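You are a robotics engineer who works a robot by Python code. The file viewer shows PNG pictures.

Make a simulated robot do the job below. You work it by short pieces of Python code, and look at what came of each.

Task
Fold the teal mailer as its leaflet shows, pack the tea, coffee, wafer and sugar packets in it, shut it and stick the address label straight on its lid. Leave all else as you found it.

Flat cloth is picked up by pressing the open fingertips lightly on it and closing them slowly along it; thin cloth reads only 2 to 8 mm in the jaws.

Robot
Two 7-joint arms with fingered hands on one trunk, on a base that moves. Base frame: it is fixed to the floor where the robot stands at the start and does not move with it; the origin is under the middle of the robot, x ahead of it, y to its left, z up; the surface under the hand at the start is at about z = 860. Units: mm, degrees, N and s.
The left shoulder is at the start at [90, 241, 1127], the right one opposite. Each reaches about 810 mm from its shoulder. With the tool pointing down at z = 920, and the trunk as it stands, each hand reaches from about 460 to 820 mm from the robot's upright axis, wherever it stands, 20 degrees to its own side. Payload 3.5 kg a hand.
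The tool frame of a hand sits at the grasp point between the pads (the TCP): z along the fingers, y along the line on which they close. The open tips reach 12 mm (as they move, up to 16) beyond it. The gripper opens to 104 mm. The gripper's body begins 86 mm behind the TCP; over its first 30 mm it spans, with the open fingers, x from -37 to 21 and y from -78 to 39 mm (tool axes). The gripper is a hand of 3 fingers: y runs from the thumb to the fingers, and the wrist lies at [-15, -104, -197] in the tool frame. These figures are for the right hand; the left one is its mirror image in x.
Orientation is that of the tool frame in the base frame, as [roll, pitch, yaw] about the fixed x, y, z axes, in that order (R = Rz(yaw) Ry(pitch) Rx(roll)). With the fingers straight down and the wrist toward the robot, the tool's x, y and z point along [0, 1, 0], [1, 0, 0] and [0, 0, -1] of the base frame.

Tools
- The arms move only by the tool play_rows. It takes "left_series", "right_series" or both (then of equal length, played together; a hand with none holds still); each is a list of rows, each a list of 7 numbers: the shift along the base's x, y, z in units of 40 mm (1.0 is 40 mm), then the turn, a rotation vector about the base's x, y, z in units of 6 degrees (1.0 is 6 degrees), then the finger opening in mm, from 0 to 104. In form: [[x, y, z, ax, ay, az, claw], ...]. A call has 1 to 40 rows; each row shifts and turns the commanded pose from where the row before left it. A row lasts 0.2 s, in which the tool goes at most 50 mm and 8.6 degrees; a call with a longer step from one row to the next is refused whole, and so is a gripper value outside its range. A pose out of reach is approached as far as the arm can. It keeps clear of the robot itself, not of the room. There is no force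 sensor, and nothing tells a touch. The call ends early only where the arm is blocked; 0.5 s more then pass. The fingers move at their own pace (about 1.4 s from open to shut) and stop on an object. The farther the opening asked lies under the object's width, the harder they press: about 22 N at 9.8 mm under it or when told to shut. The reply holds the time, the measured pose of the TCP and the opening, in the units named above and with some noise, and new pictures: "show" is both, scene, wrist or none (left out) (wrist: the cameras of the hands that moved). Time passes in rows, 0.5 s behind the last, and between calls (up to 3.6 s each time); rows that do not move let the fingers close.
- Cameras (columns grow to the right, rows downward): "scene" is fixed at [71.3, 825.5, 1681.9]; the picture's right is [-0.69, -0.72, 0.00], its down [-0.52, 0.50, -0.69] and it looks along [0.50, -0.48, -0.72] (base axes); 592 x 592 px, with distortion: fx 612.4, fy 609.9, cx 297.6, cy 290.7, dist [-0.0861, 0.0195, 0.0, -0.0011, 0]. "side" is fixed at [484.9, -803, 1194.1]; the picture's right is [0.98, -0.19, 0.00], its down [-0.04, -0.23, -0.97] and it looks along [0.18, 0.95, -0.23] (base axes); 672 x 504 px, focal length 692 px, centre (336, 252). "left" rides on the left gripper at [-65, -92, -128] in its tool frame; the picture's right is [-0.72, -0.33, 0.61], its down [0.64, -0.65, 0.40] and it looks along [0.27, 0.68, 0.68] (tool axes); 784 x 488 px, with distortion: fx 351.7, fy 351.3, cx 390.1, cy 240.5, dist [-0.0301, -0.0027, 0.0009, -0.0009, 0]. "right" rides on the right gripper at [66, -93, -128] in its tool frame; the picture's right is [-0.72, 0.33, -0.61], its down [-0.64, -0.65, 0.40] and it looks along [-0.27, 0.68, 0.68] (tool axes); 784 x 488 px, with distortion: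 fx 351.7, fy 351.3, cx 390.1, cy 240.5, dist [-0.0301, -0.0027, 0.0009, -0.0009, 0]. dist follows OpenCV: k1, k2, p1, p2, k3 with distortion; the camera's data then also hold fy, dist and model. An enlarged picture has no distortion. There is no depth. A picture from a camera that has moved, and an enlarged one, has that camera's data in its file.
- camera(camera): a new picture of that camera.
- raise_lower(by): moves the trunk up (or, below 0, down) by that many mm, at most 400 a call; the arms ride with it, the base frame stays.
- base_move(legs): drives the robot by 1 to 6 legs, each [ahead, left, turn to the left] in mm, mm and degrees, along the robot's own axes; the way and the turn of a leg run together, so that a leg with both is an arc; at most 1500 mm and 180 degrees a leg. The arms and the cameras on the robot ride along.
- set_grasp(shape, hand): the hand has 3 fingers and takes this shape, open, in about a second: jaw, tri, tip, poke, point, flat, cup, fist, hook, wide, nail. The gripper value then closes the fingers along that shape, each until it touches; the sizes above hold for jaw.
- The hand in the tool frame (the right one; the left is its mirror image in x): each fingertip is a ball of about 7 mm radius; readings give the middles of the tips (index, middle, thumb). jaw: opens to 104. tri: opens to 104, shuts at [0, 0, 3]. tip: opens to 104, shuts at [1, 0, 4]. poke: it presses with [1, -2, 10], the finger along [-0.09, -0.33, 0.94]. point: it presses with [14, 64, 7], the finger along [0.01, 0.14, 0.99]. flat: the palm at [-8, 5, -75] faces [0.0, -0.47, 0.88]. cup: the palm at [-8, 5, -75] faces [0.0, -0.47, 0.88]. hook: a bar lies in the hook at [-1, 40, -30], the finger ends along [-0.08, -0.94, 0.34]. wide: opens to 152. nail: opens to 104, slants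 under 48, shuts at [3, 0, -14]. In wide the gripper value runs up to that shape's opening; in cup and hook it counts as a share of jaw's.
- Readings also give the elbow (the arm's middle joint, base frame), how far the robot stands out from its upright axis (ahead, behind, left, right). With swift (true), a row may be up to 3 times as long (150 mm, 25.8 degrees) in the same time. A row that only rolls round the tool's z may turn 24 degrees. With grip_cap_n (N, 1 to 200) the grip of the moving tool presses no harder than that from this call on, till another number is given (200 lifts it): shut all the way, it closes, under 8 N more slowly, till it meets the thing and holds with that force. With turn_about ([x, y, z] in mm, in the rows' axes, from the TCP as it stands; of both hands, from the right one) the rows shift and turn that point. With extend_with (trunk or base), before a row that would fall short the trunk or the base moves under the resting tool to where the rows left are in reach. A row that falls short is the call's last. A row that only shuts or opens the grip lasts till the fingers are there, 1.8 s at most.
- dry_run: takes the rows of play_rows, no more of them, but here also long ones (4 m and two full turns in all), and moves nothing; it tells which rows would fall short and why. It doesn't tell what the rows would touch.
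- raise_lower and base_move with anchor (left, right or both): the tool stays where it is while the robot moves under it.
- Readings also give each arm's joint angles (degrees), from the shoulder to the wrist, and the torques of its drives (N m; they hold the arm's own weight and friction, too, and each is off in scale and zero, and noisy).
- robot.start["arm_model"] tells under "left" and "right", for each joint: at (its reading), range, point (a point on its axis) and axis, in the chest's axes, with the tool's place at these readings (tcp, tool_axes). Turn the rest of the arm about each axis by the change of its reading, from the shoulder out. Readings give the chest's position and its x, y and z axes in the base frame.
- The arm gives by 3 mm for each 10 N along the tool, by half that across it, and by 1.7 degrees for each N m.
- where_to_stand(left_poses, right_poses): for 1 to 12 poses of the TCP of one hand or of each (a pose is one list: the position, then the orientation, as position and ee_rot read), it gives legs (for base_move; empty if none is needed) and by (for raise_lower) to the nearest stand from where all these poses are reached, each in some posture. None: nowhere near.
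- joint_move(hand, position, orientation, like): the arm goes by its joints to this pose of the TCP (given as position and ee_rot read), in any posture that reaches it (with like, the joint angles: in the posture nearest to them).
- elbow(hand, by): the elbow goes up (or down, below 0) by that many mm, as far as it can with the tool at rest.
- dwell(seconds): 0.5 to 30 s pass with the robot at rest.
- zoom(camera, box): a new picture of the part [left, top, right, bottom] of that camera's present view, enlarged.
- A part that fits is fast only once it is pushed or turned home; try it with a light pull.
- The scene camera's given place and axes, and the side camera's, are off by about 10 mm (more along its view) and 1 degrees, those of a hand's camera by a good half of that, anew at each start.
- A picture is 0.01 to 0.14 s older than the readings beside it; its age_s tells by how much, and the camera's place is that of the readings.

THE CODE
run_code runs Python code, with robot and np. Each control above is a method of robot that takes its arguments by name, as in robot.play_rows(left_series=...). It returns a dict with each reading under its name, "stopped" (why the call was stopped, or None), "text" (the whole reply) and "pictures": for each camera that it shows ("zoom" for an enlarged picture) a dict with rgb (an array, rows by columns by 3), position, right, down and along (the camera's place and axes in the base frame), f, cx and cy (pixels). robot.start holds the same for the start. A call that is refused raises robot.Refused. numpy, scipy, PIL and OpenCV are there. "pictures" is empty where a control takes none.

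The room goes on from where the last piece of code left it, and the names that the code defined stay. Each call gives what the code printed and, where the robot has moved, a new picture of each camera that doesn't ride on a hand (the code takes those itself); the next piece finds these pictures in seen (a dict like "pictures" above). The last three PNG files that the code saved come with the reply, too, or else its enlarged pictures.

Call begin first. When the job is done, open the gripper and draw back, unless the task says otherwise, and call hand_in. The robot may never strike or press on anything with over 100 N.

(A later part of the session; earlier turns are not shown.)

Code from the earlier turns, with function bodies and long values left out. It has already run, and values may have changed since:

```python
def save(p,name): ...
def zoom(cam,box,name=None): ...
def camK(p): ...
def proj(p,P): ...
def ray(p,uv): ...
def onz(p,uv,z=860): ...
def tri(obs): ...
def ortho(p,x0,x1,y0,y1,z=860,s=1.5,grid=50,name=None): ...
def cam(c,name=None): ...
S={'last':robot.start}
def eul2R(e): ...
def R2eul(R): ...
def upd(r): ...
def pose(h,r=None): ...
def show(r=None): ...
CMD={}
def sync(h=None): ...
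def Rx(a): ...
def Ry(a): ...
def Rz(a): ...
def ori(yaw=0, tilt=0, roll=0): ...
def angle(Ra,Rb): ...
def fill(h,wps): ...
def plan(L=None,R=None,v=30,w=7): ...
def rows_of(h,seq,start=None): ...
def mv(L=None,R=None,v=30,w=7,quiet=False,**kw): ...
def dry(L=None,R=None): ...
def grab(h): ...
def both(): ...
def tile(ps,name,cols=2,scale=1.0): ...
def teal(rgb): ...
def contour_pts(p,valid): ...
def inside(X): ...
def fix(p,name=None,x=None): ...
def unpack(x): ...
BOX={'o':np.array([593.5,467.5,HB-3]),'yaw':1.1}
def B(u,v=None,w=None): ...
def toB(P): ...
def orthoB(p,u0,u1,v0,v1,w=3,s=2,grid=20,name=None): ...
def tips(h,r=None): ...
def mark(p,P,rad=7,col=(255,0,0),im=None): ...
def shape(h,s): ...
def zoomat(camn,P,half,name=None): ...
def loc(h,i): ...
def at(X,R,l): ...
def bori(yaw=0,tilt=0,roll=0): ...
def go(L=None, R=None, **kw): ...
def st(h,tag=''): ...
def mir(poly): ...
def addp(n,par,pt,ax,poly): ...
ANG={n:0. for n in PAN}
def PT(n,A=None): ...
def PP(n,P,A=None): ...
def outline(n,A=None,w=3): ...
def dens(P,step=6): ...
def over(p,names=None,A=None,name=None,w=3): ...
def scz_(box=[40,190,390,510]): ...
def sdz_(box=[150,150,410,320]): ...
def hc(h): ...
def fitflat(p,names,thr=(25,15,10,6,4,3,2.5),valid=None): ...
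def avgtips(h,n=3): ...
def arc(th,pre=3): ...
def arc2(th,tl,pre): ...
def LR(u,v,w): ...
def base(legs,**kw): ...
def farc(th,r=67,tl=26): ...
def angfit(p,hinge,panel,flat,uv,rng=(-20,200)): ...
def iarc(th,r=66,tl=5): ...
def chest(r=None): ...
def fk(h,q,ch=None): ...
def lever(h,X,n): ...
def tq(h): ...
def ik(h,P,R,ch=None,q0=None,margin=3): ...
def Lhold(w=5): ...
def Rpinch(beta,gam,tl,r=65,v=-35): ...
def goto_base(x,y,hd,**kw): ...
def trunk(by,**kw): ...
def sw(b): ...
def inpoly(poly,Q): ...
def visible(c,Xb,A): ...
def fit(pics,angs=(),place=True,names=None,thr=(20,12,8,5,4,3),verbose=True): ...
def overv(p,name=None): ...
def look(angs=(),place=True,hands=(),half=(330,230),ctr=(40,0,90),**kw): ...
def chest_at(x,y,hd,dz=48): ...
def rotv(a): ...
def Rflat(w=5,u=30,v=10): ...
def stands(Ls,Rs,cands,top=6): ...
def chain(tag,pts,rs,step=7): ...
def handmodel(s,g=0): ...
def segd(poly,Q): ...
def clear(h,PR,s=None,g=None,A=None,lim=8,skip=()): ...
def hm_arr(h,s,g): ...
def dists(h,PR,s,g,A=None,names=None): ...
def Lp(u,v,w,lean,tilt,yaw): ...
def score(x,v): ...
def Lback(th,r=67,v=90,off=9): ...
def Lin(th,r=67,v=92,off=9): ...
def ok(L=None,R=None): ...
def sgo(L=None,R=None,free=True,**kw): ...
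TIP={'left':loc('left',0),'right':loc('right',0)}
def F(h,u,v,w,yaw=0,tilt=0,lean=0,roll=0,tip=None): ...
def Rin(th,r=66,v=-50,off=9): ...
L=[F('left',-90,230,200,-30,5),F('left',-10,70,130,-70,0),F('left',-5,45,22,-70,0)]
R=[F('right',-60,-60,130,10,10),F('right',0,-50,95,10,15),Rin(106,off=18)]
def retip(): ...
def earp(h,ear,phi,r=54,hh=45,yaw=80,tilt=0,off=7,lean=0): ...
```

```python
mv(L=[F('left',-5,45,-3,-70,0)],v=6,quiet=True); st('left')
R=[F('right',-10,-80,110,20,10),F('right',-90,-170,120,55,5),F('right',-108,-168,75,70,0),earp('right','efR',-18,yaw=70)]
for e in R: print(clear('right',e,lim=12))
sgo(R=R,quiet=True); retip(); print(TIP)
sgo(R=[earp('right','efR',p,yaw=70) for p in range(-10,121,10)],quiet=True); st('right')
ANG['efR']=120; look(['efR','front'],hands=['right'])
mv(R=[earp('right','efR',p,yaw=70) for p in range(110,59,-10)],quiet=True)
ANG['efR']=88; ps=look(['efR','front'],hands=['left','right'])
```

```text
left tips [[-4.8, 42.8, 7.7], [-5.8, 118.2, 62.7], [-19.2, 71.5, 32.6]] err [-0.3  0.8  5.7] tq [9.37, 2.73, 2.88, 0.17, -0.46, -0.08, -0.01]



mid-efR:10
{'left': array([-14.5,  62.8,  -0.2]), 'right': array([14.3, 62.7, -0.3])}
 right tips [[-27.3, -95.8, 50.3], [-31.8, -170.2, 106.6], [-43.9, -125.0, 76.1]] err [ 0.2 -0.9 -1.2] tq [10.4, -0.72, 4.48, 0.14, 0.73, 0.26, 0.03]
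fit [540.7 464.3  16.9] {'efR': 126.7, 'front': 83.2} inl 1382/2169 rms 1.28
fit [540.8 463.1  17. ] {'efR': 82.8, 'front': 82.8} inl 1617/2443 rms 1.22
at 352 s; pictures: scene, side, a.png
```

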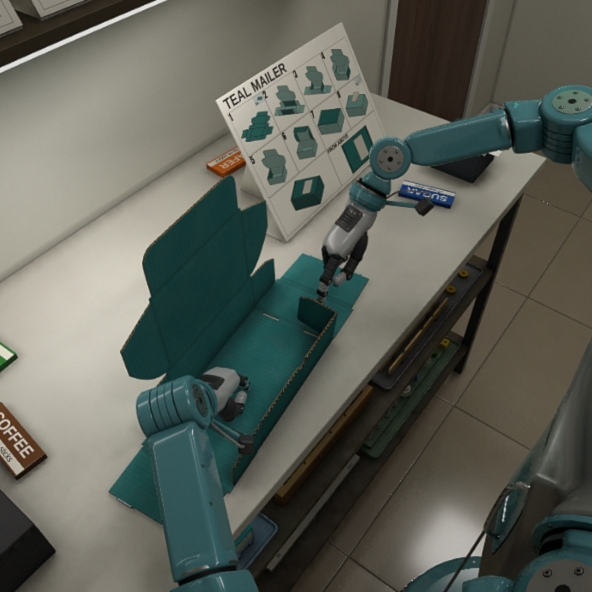

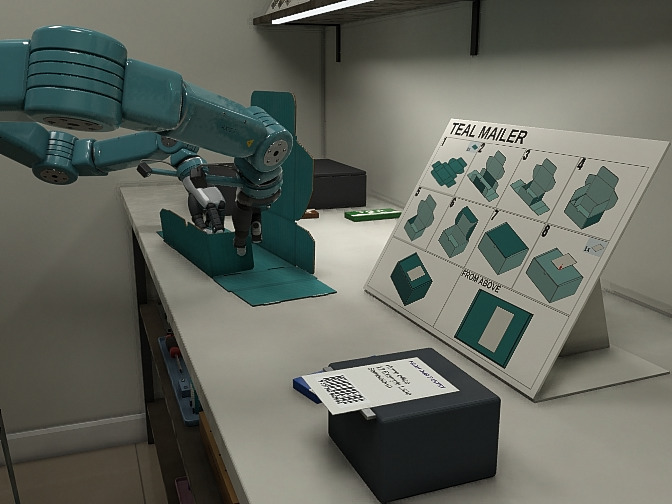

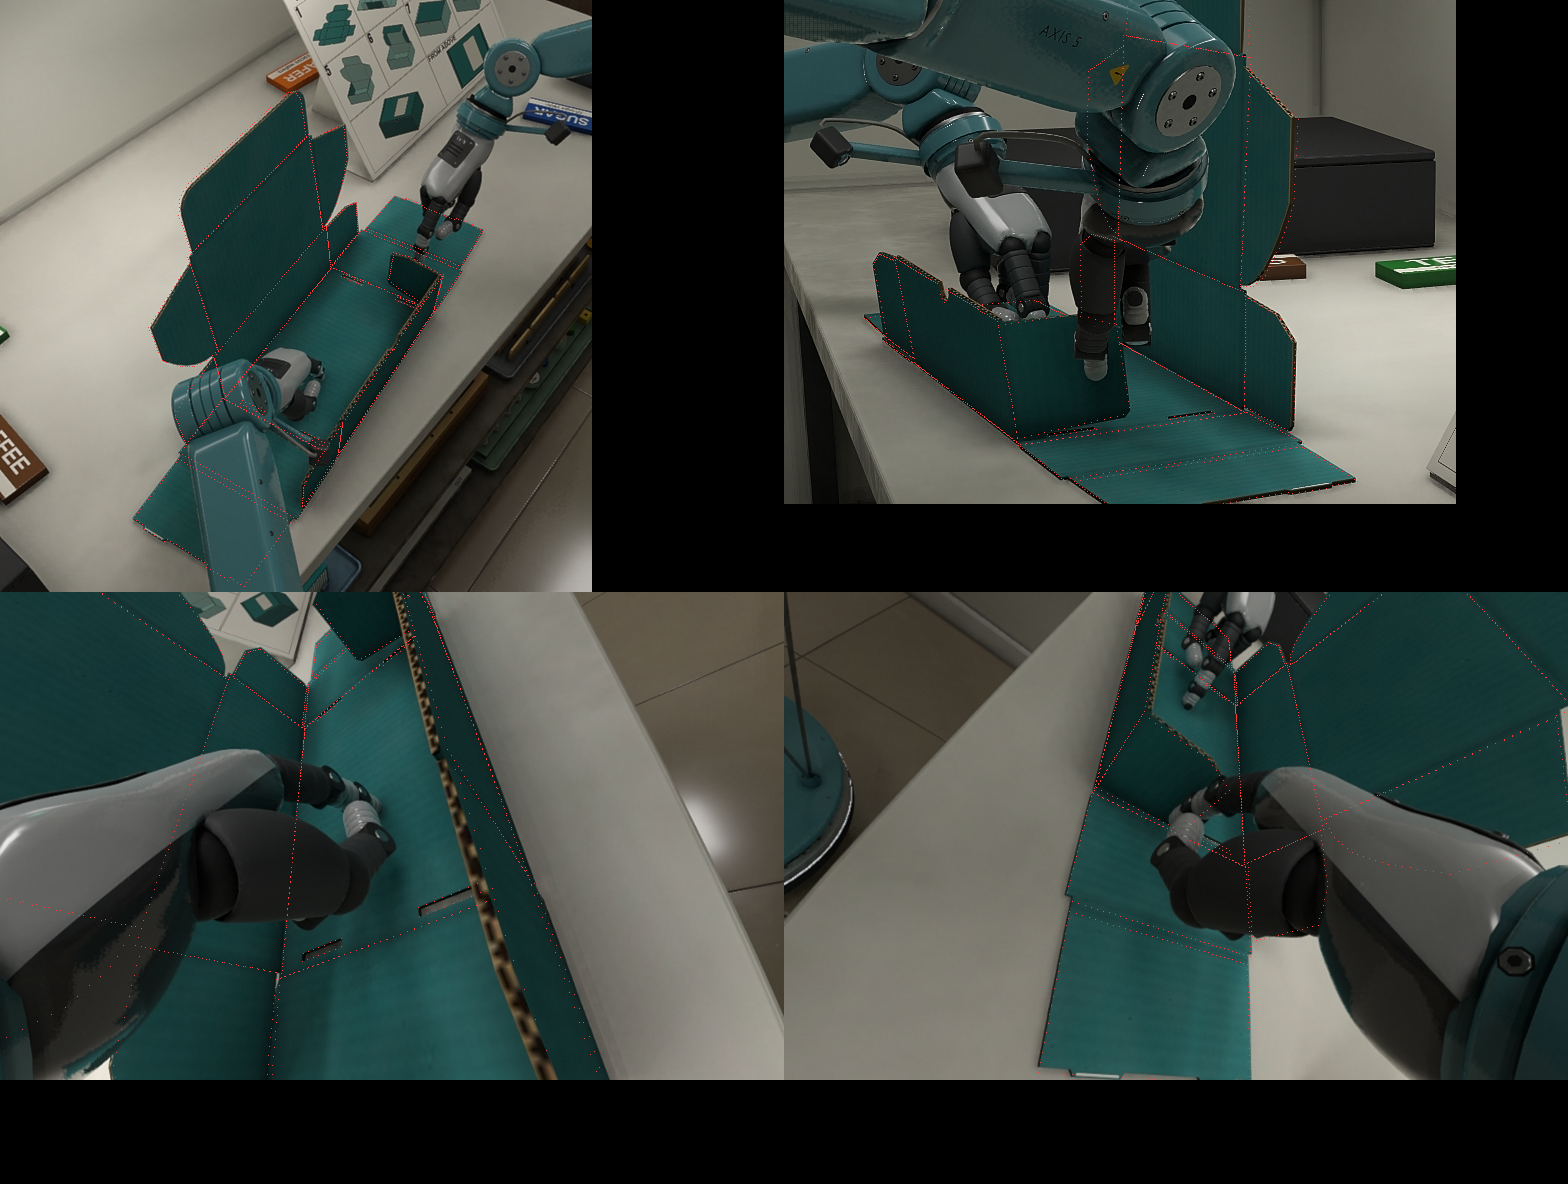

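```python
kw=dict(yaw=66,hh=28)
for p in (80,110,138): print(clear('right',earp('right','efR',p,**kw),A={'efR':max(p,83)},lim=5))
sgo(R=[earp('right','efR',p,**kw) for p in (66,80,90,100,110,120,130,137)],quiet=True); st('right')
ANG['efR']=137; look(['efR','front'],hands=['right']); upd(robot.dwell(seconds=2))
mv(R=[earp('right','efR',p,**kw) for p in range(130,59,-10)],quiet=True)
ANG['efR']=95; ps=look(['efR','front'],hands=['left','right'])
```

```text
Itip-efR:-2 idx-efR:1
Itip-efR:-4 idx-efR:0
Itip-efR:-1 idx-efR:1
 right tips [[-37.5, -79.7, 33.5], [-45.0, -152.4, 91.9], [-53.8, -106.4, 61.4]] err [-0.5  2.5 -0.3] tq [10.77, -0.72, 4.33, 0.68, 0.61, 0.37, 0.13]
fit [541.3 464.3  16.8] {'efR': 135.5, 'front': 81.8} inl 1297/2162 rms 1.25
fit [541.2 462.9  17. ] {'efR': 96.5, 'front': 80.7} inl 1561/2393 rms 1.16
at 358 s; pictures: scene, side, a.png
```

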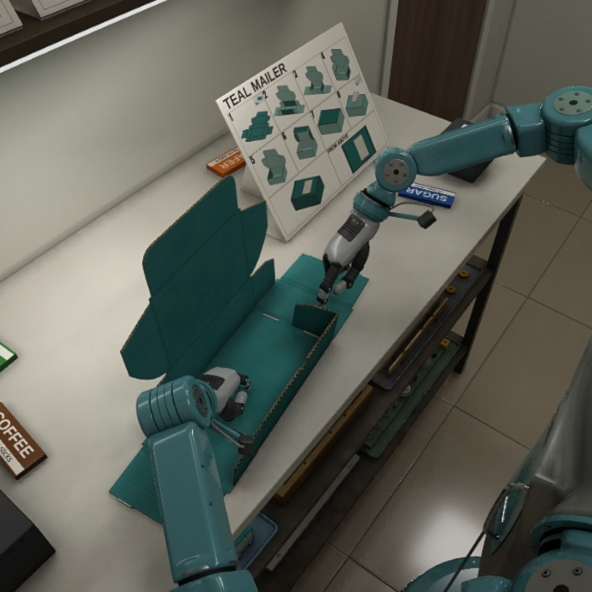

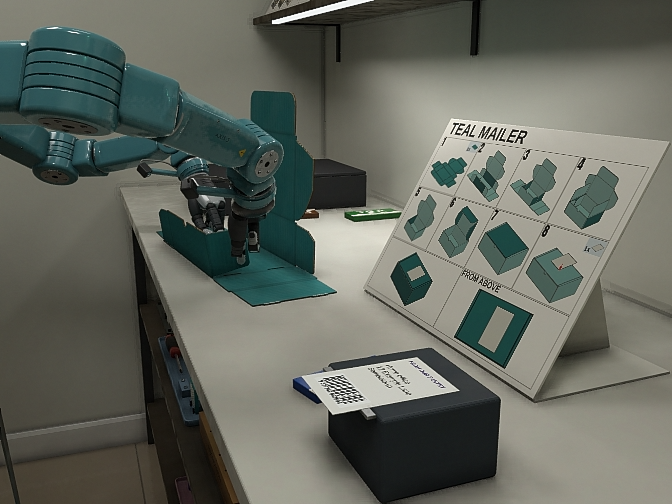

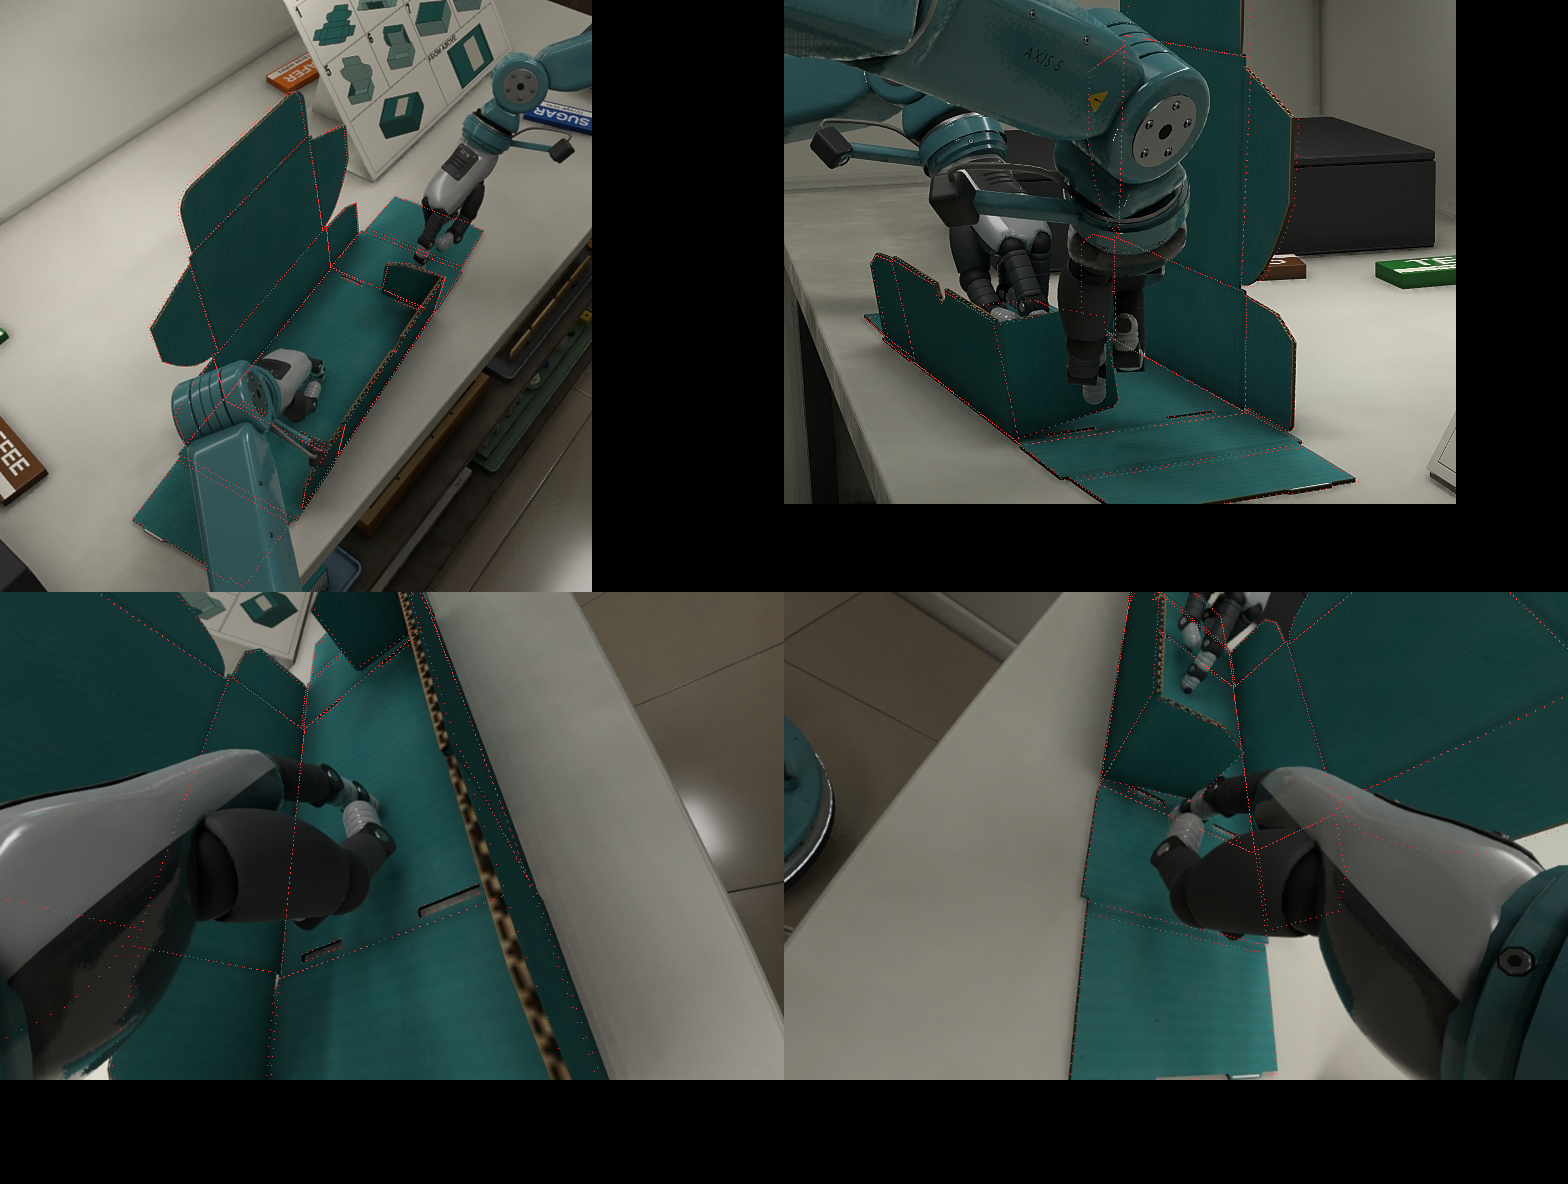

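```python
for yaw in (75,65,55):
    kw=dict(yaw=yaw,hh=35,r=56)
    app=[F('right',-10,-200,70,yaw,0),F('right',50,-225,60,yaw,0),F('right',100,-215,45,yaw,0)]
    print(yaw,ok(R=app+[earp('right','ebR',p,**kw) for p in (-15,0,30,60,90,135)]))
    for e in app: print('   app',clear('right',e,lim=8))
    for p in (-15,0,30,60,90,120,135): print('  ',p,clear('right',earp('right','ebR',p,**kw),A={'ebR':max(p,0)},lim=4))
```

```text
DRY: right hand would fall short: row 3, 4, 5 (row 3: the arm is stretched; short by 51.0 mm and 0.0 degrees; another posture of the arm reaches the last pose; with extend_with the robot looks for a place from which the rows are in reach)
right 
75 False
   app 
   app 
   app 
   -15 Ttip-ebR:3
   0 idx-ebR:-2 Itip-ebR:2 Ttip-ebR:3
   30 Itip-ebR:-1 idx-ebR:0
   60 Itip-ebR:-4 idx-ebR:-1
   90 Itip-ebR:-5 idx-ebR:-2
   120 Itip-ebR:-5 idx-ebR:-2
   135 Itip-ebR:-5 idx-ebR:-2
DRY: right hand would fall short: row 3, 4 (row 3: the arm is stretched; short by 18.0 mm and 0.0 degrees; another posture of the arm reaches the last pose; with extend_with the robot looks for a place from which the rows are in reach)
right 
65 False
   app 
   app 
   app 
   -15 Ttip-ebR:-2
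   0 idx-ebR:-3 Itip-ebR:2 Ttip-ebR:3
   30 idx-ebR:0 Itip-ebR:0
   60 Itip-ebR:-3 idx-ebR:-1
   90 Itip-ebR:-5 idx-ebR:-1
   120 Itip-ebR:-5 idx-ebR:-2
   135 Itip-ebR:-5 idx-ebR:-2
55 True
   app 
   app 
   app 
   -15 Ttip-ebR:-7 thumb-ebR:2
   0 idx-ebR:-4 Itip-ebR:3
   30 idx-ebR:-1 Itip-ebR:1
   60 Itip-ebR:-2 idx-ebR:0
   90 Itip-ebR:-4 idx-ebR:-1
   120 Itip-ebR:-5 idx-ebR:-2
   135 Itip-ebR:-5 idx-ebR:-2
at 358 s; pictures: scene, side
```

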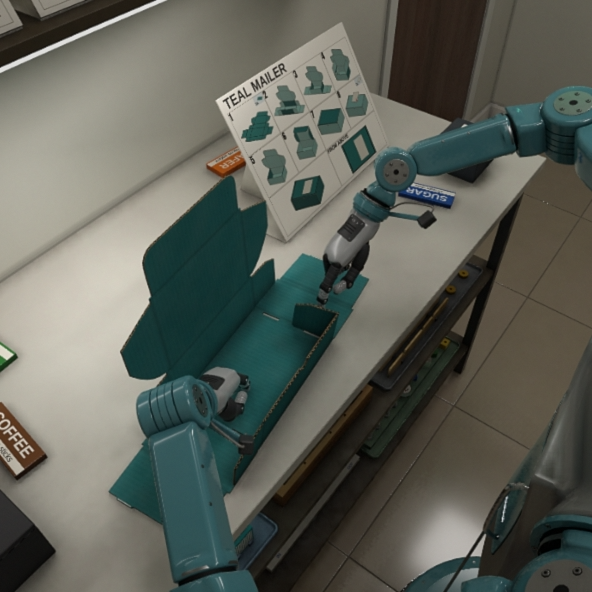

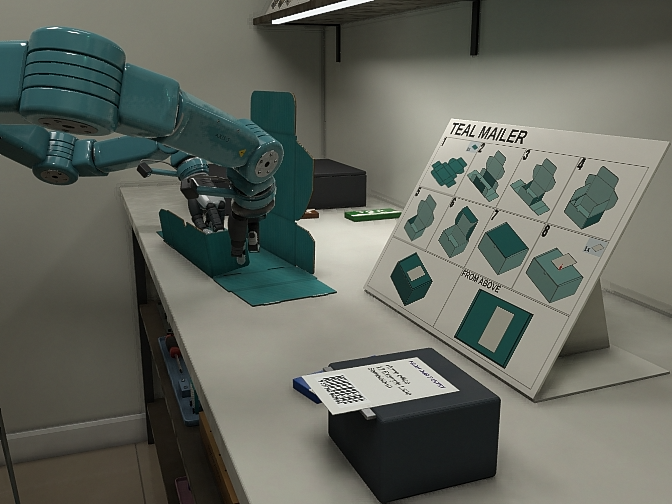

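```python
mv(L=[F('left',-5,45,30,-70,0)],R=[F('right',-30,-190,70,70,0)],quiet=True)
goto_base(42,312,17,anchor='both'); show()
kw=dict(yaw=75,hh=35,r=56)
app=[F('right',-10,-200,70,75,0),F('right',50,-225,60,75,0),F('right',100,-212,45,75,0)]
print(ok(R=app+[earp('right','ebR',p,**kw) for p in (-15,0,30,60,90,135)]))
for e in app: print('   app',clear('right',e,lim=40))
```

```text
base [44.8, 312.7, 16.9] None
left [496.7, 562.6, 889.9] [-179.9, 0.2, 37.0] gap 0.0 point q [57.8, 34.9, -50.1, 98.4, 72.8, -71.8, -22.7] elb [198.9, 773.2, 1026.4]
right [578.4, 210.1, 930.6] [179.6, 0.2, 176.9] gap 96.1 point q [107.6, 64.4, -111.8, 103.2, 117.1, -46.1, -45.5] elb [407.6, -101.4, 1192.7]
t 361.8 base [44.8, 312.7, 16.9] chest [94.0, 328.1, 1181.7] stopped None
True
   app 
   app Itip-ebR:34 idx-ebR:38
   app Itip-ebR:23 idx-ebR:25 mid-leaflet:26 Itip-table:40
at 362 s; pictures: scene, side
```

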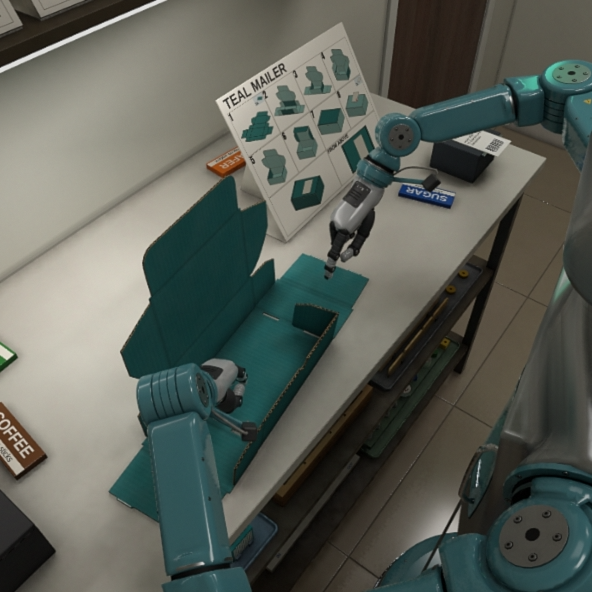

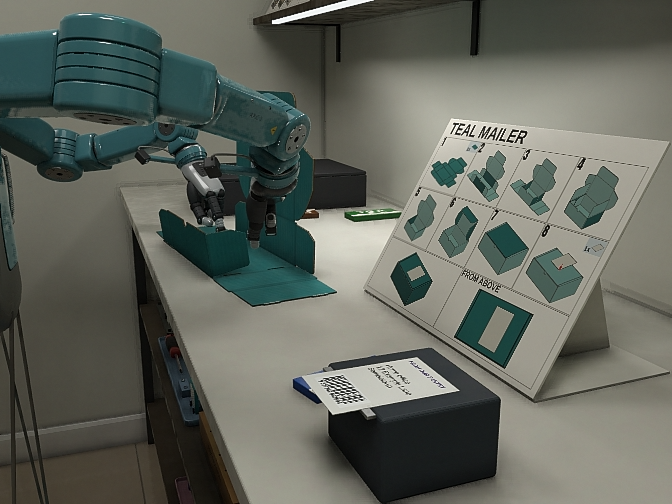

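```python
retip(); print(TIP,S['last']['right_fingertips'])
print(clear('left',F('left',-5,0,10,-70,0),lim=12))
sgo(L=[F('left',-5,0,25,-70,0)],R=app[:1],quiet=True)
sgo(L=[F('left',-5,0,-3,-70,0)],v=6,quiet=True); st('left')
sgo(R=app[1:]+[earp('right','ebR',-16,**kw)],v=15,quiet=True); st('right')
mv(R=[earp('right','ebR',p,yaw=75,hh=np.interp(p,[0,90],[35,25]),r=56) for p in list(range(-10,131,10))+[134]],quiet=True); st('right')
ANG['ebR']=135; look(['ebR','back'],hands=['right']); upd(robot.dwell(seconds=2))
mv(R=[earp('right','ebR',p,yaw=75,hh=25,r=56) for p in range(125,59,-10)],quiet=True)
ANG['ebR']=92; ps=look(['ebR','efR','front','back'],hands=['left','right'])
```

```text
{'left': array([-14. ,  61.9,  -0.3]), 'right': array([13.1, 61.9,  0. ])} [[13.1, 61.9, 0.0], [-8.3, -7.2, -57.8], [18.6, 31.1, -27.3]]
Itip-base:2 Itip-table:5
 left tips [[-3.9, -0.3, 6.7], [-6.7, 75.6, 62.3], [-19.6, 29.1, 31.8]] err [-0.1  1.1  8.4] tq [8.73, 2.31, 2.67, 0.67, -0.39, -0.12, 0.01]
 right tips [[99.8, -167.0, 36.1], [102.8, -239.4, 93.8], [86.6, -195.4, 63.4]] err [-1.  -0.3  0.2] tq [12.07, -0.12, 3.44, -0.07, 0.76, 0.1, 0.06]
 right tips [[27.4, -80.7, 28.0], [33.1, -157.0, 84.7], [19.0, -113.2, 54.0]] err [ 0.1 -2.1 -0.9] tq [10.99, -2.15, 4.18, 1.27, 0.9, -0.02, 0.06]
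fit [541.  466.7  15.9] {'ebR': 123.2, 'back': 93.2} inl 440/2049 rms 1.19
fit [544.4 467.7  15. ] {'ebR': 83.8, 'efR': 98.9, 'front': 76.5, 'back': 97.8} inl 478/2306 rms 1.20
at 375 s; pictures: scene, side, a.png
```

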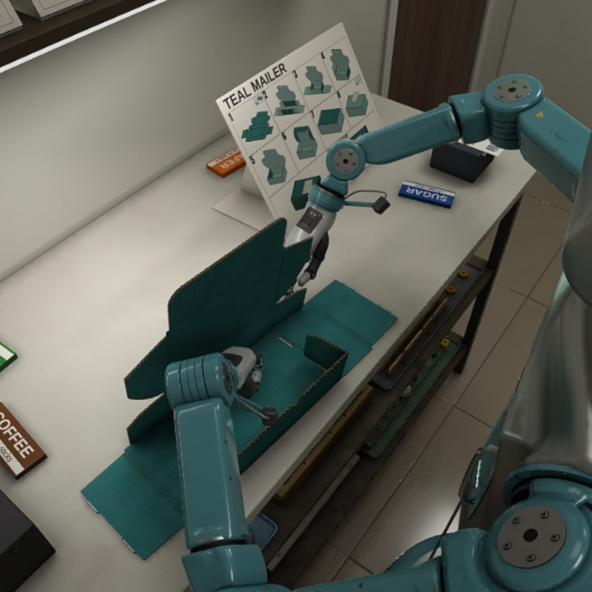

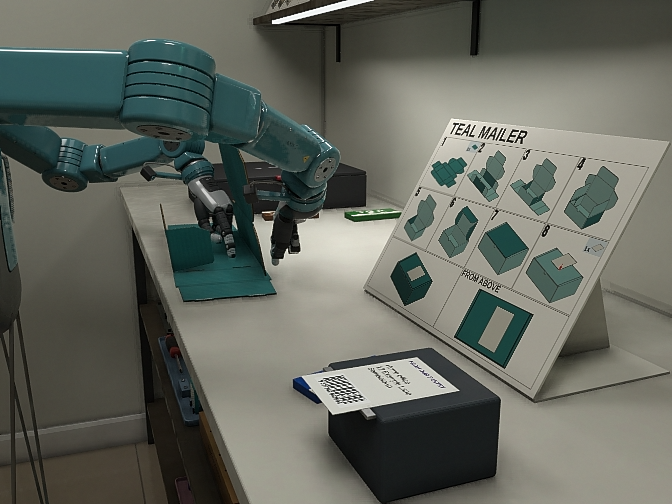

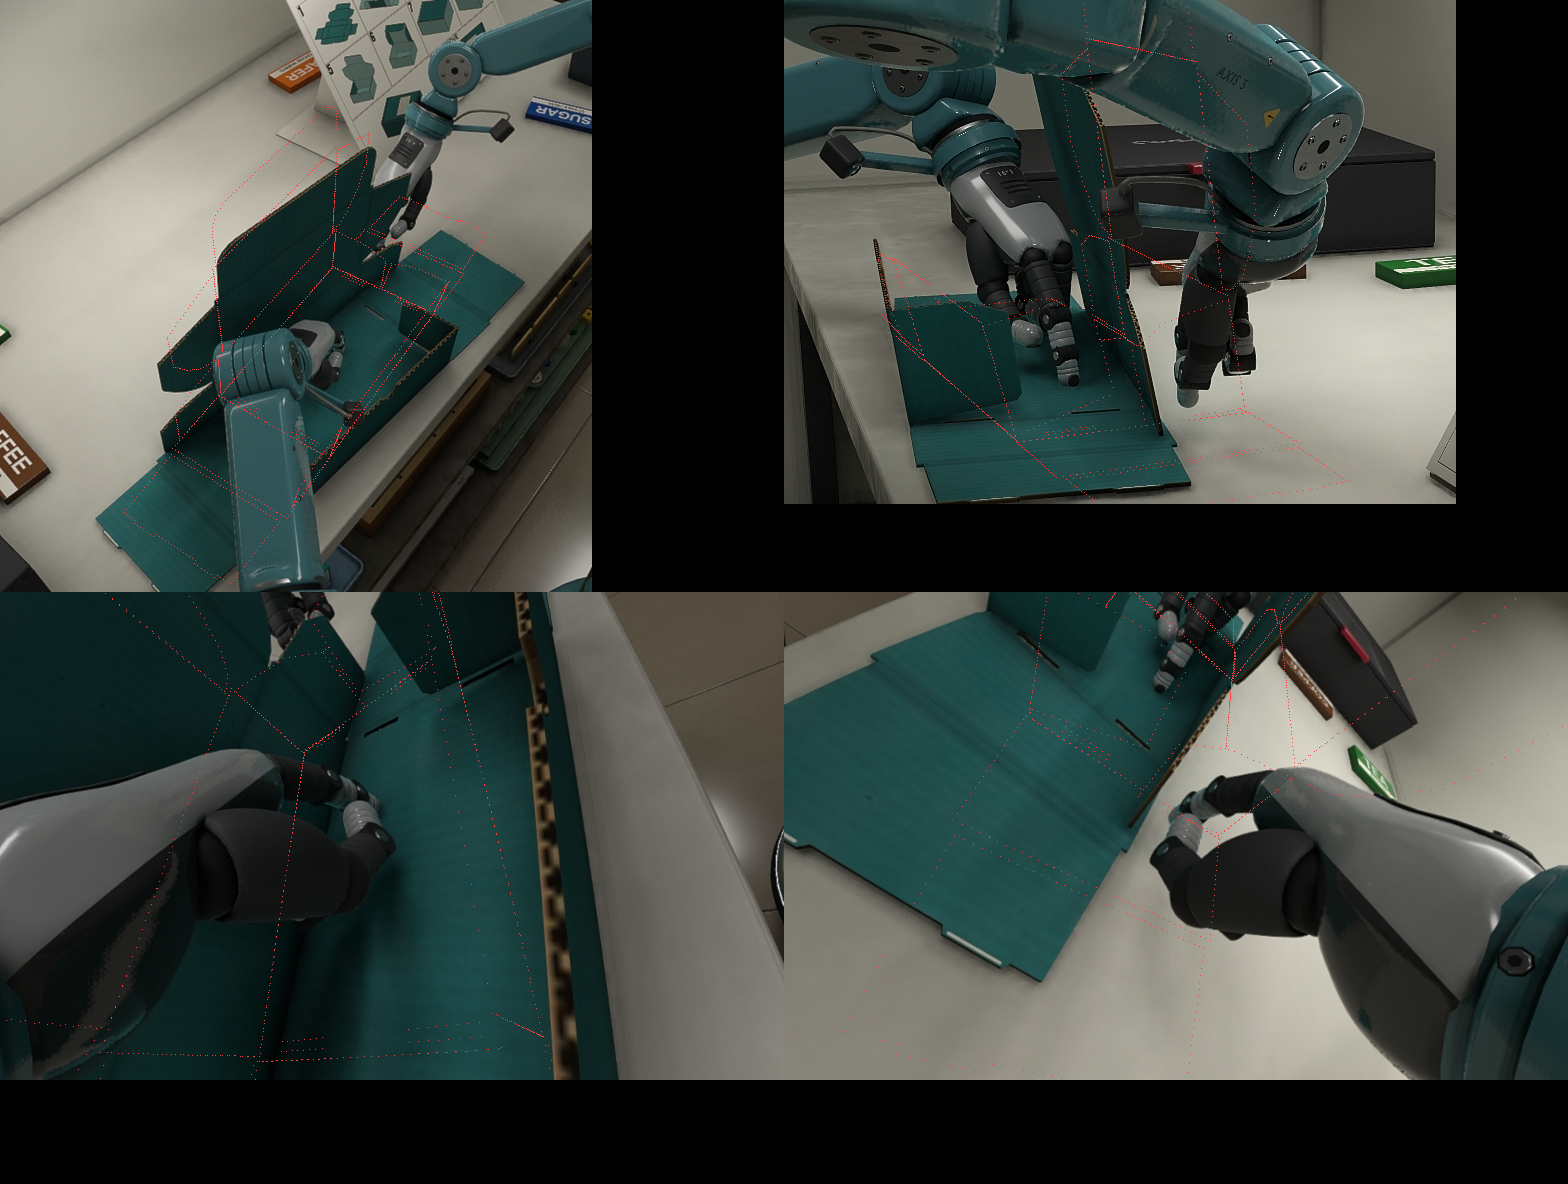

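```python
BOX['o'][:2]=[522,466]; BOX['yaw']=1; ANG.update(ebR=5,efR=96,front=81,back=103)
fit(ps,['ebR','efR','front','back'],thr=(30,20,12,8,5,4,3)); fit(ps,['ebR','efR','front','back','lid','dustR','ebL'])
tile([overv(p) for p in ps],'a.png')
zoomat('right',B(76,-150,30),70,'b.png'); st('left')
```

```text
fit [515.8 475.7   0.5] {'ebR': 3.5, 'efR': 99.5, 'front': 81.1, 'back': 104.5} inl 788/2259 rms 1.36
fit [509.1 496.8   2.9] {'ebR': 3.9, 'efR': 94.0, 'front': 80.5, 'back': 104.0, 'lid': -3.0, 'dustR': -1.7, 'ebL': -11.8} inl 1188/2186 rms 1.21
 left tips [[27.1, -38.8, 7.8], [7.2, 33.5, 62.7], [5.8, -14.8, 32.4]] err [ 1.7 -1.7  8.9] tq [9.86, 3.54, 3.31, -0.52, -0.9, -0.66, 0.0]
at 375 s; pictures: a.png, b.png
```

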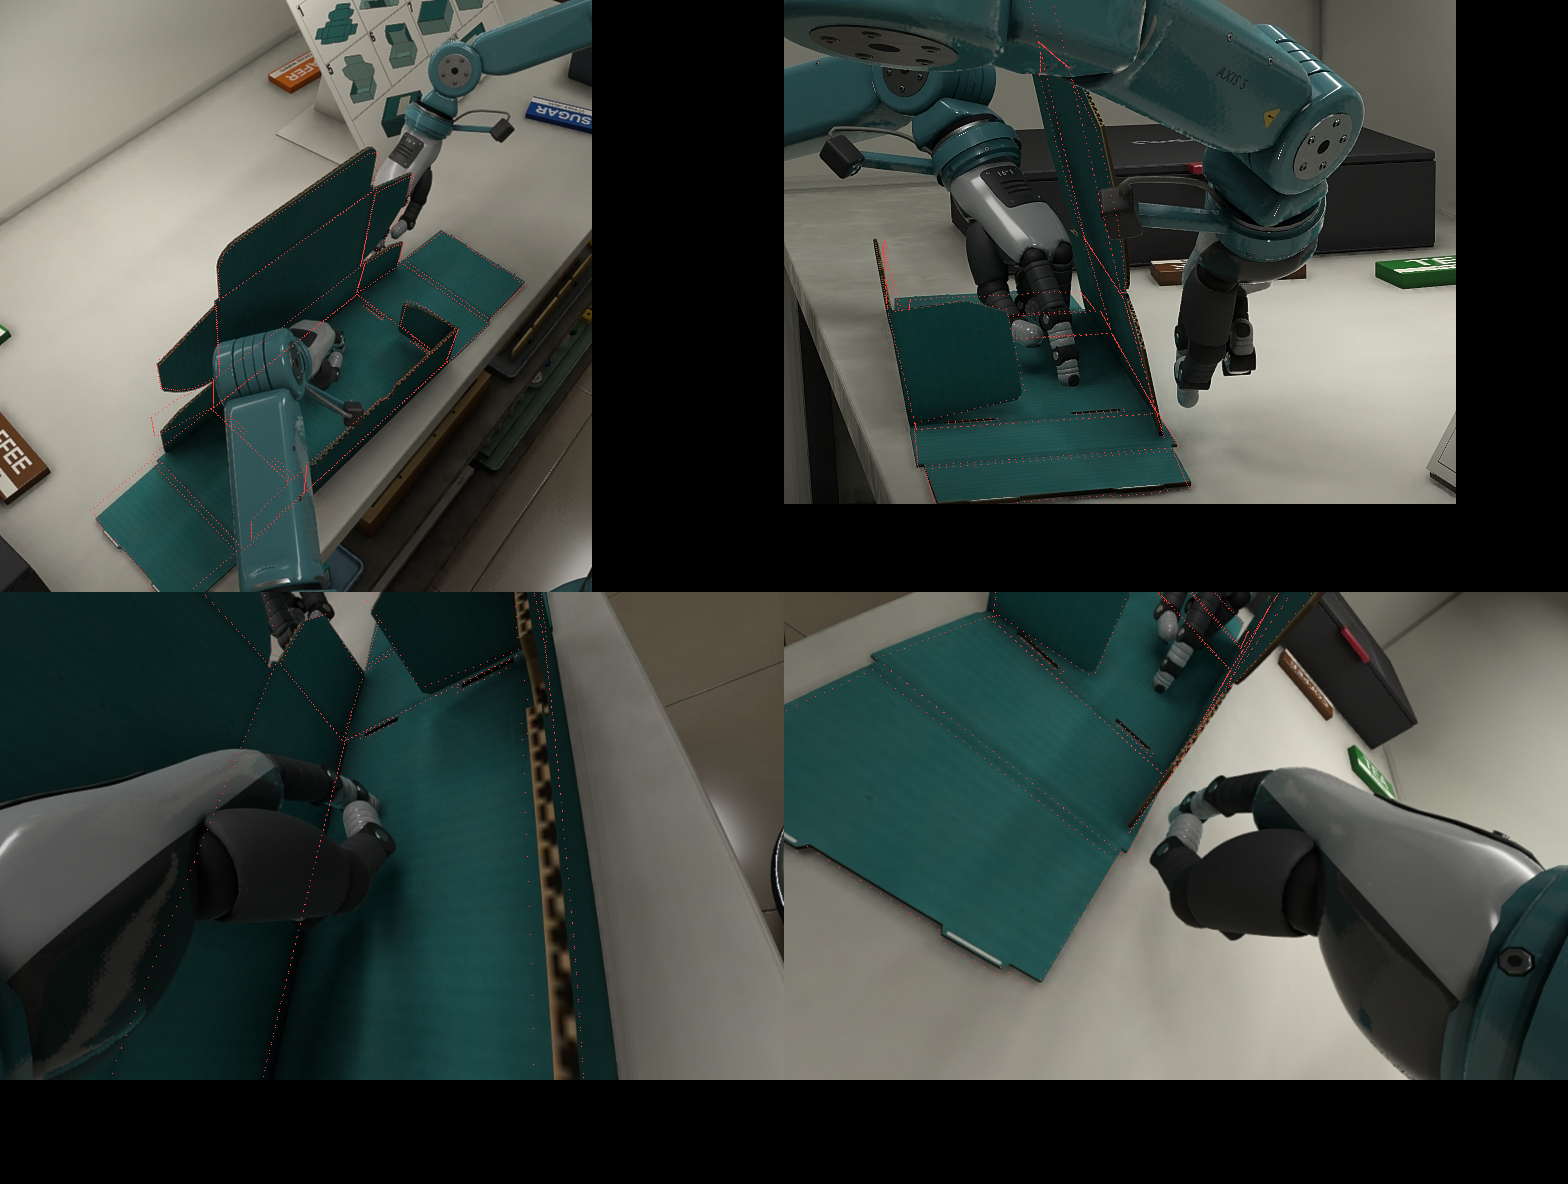

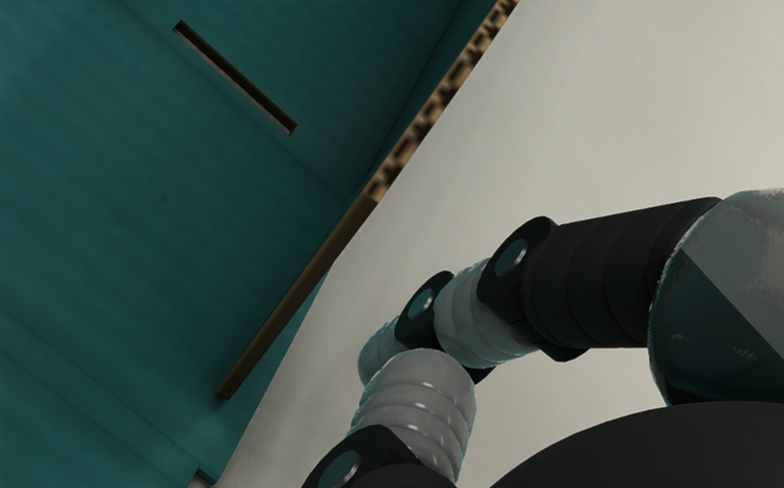

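```python
sync()
pl=CMD['left']['p']; pr=CMD['right']['p']
sgo(L=[(pl+[-8,0,25],None),(pl+[-45,20,130],None)],R=[(pr+[15,-50,20],None),(pr+[-30,-90,110],None)],quiet=True)
shape('left','jaw')
ANG['ebL']=0; ANG['dustR']=0
ps=look(['ebR','efR','front','back','lid'],hands=['left','right'])
```

```text
fit [504.4 496.5   4.3] {'ebR': 6.8, 'efR': 95.9, 'front': 85.4, 'back': 101.9, 'lid': -1.4} inl 1960/2913 rms 1.17
at 377 s; pictures: scene, side, a.png
```

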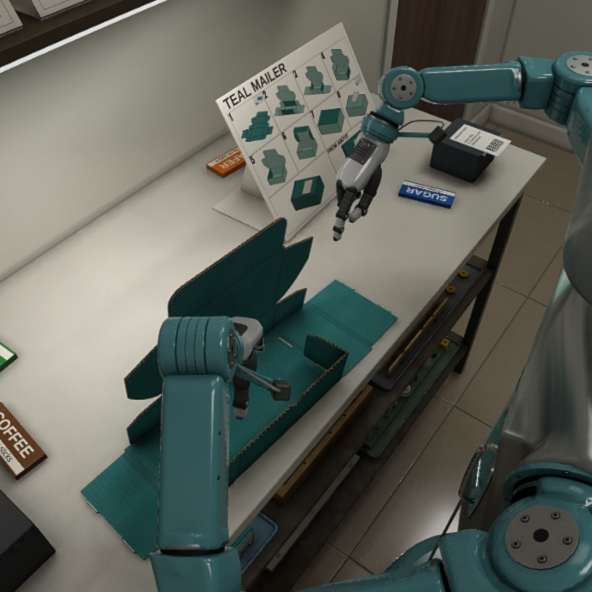

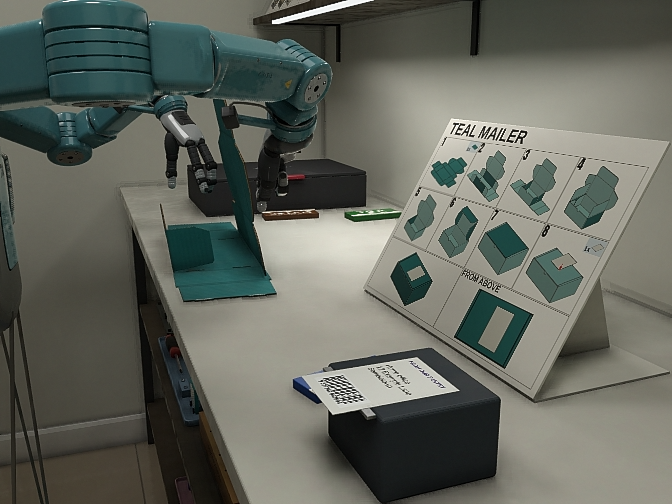

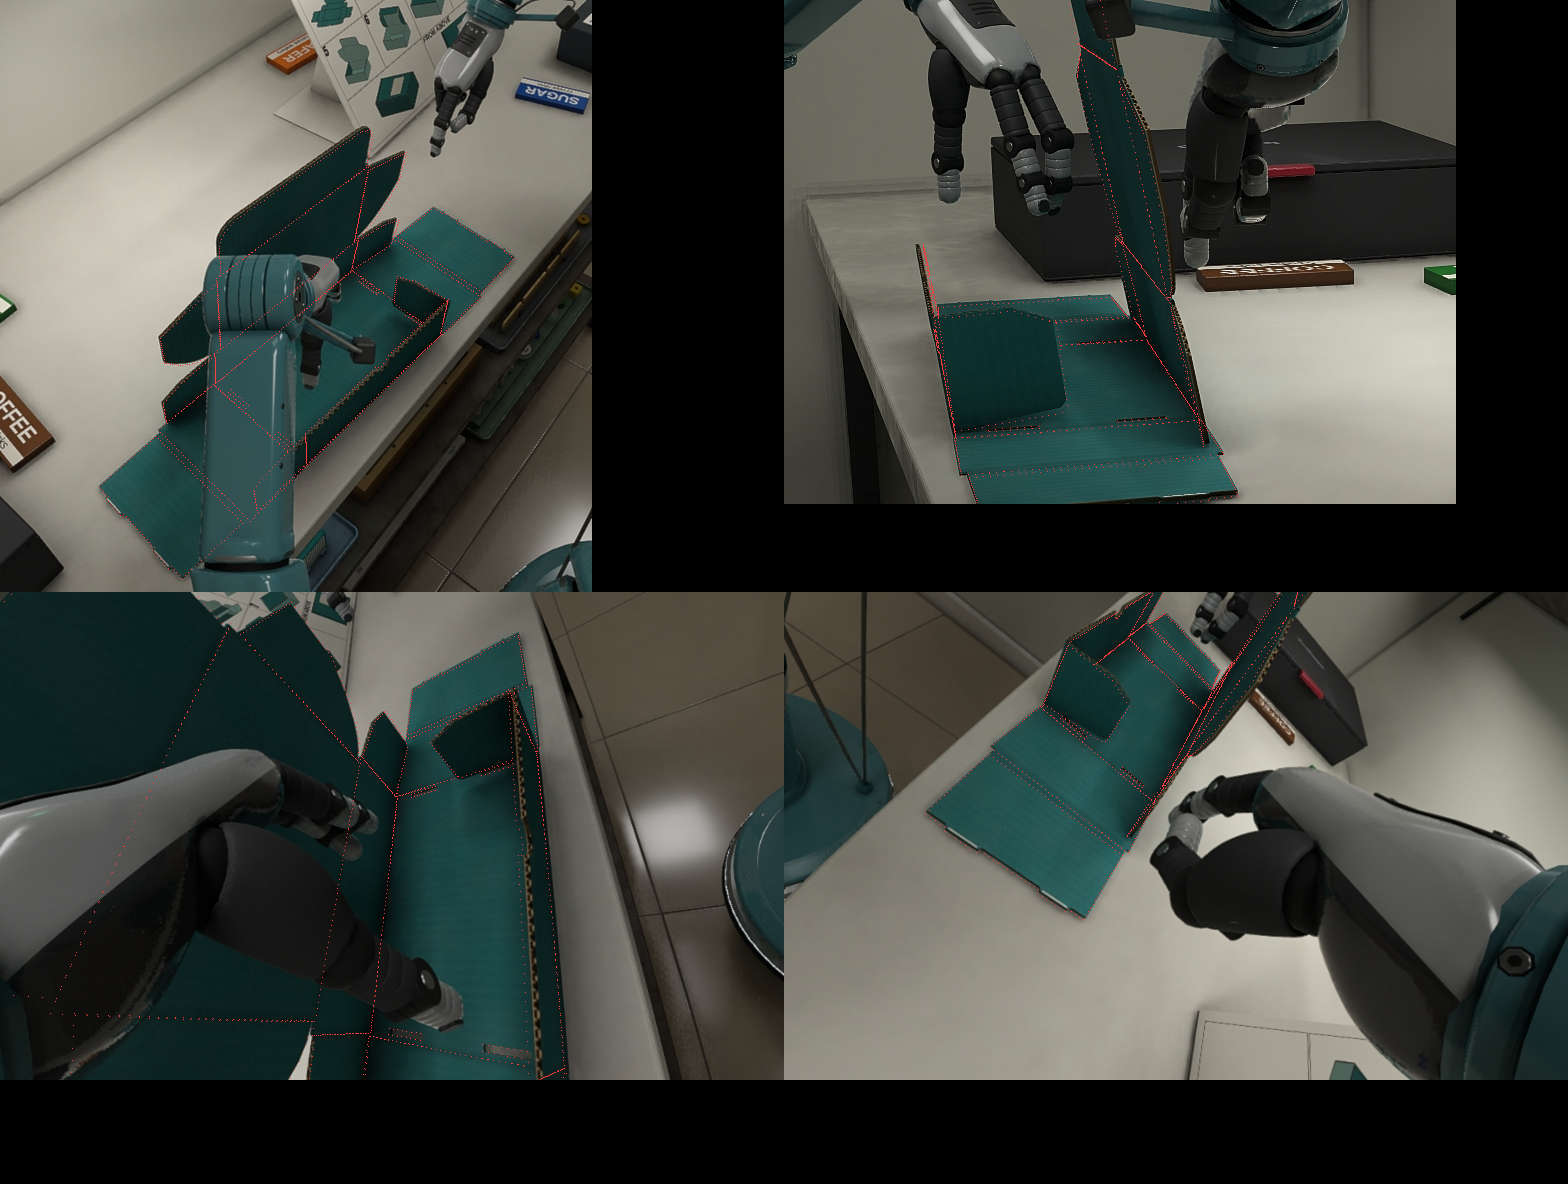

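```python
def J(h,u,v,w,yaw=0,tilt=0,lean=0,g=None):
    R_=rotv(lean)@bori(yaw,tilt); return (B(u,v,w),R_,g)
retip()
L=[J('left',-35,10,150,-20,0,g=70),J('left',-18,-15,100,0,0,g=70),J('left',-12,-15,24,0,0,g=70)]
for e in L: print(clear('left',e,g=70,lim=10))
R=[F('right',30,-170,90,75,0),F('right',35,-160,20,75,0)]
for e in R: print(clear('right',e,lim=10))
print(clear('left',J('left',8,-15,14,0,-3),g=104,A={'back':82},lim=6))
sgo(R=R,quiet=True); sgo(R=[F('right',35,-160,-1,75,0)],v=6,quiet=True); st('right')
sgo(L=L); st('left')
ps=look(['ebR','efR','front','back'],hands=['left','right'])
```

```text
mid-lid:9
mid-lid:3

idx-dustR:9
mid-ebR:-2
Itip-base:-3 Mtip-base:-3 mid-back:-3 Mtip-table:0 Itip-table:0 Mtip-back:2 Itip-back:3 Ttip-base:4 mid-base:5
 right tips [[37.2, -160.3, 7.8], [39.6, -234.2, 62.4], [24.4, -190.1, 32.4]] err [1.4 0.5 5.1] tq [6.07, -1.83, 1.97, 0.71, -0.01, -0.1, -0.08]
left [495.7 477.7 884.7] err [ 2.2 -2.9 -0.3] aerr 0.3 gap 71.6 q [59.4, 20.9, -66.6, 113.2, 24.4, -91.8, 60.2]
 left tips [[32.1, -24.1, 20.1], [32.2, -7.5, 19.0], [-53.1, -18.0, 20.1]] err [ 2.2 -2.9 -0.3] tq [12.66, 1.01, 6.33, 2.16, -0.51, 0.61, 0.12]
fit [504.3 497.7   4.3] {'ebR': 14.5, 'efR': 99.8, 'front': 85.2, 'back': 101.7} inl 1215/2198 rms 1.13
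at 385 s; pictures: scene, side, a.png
```

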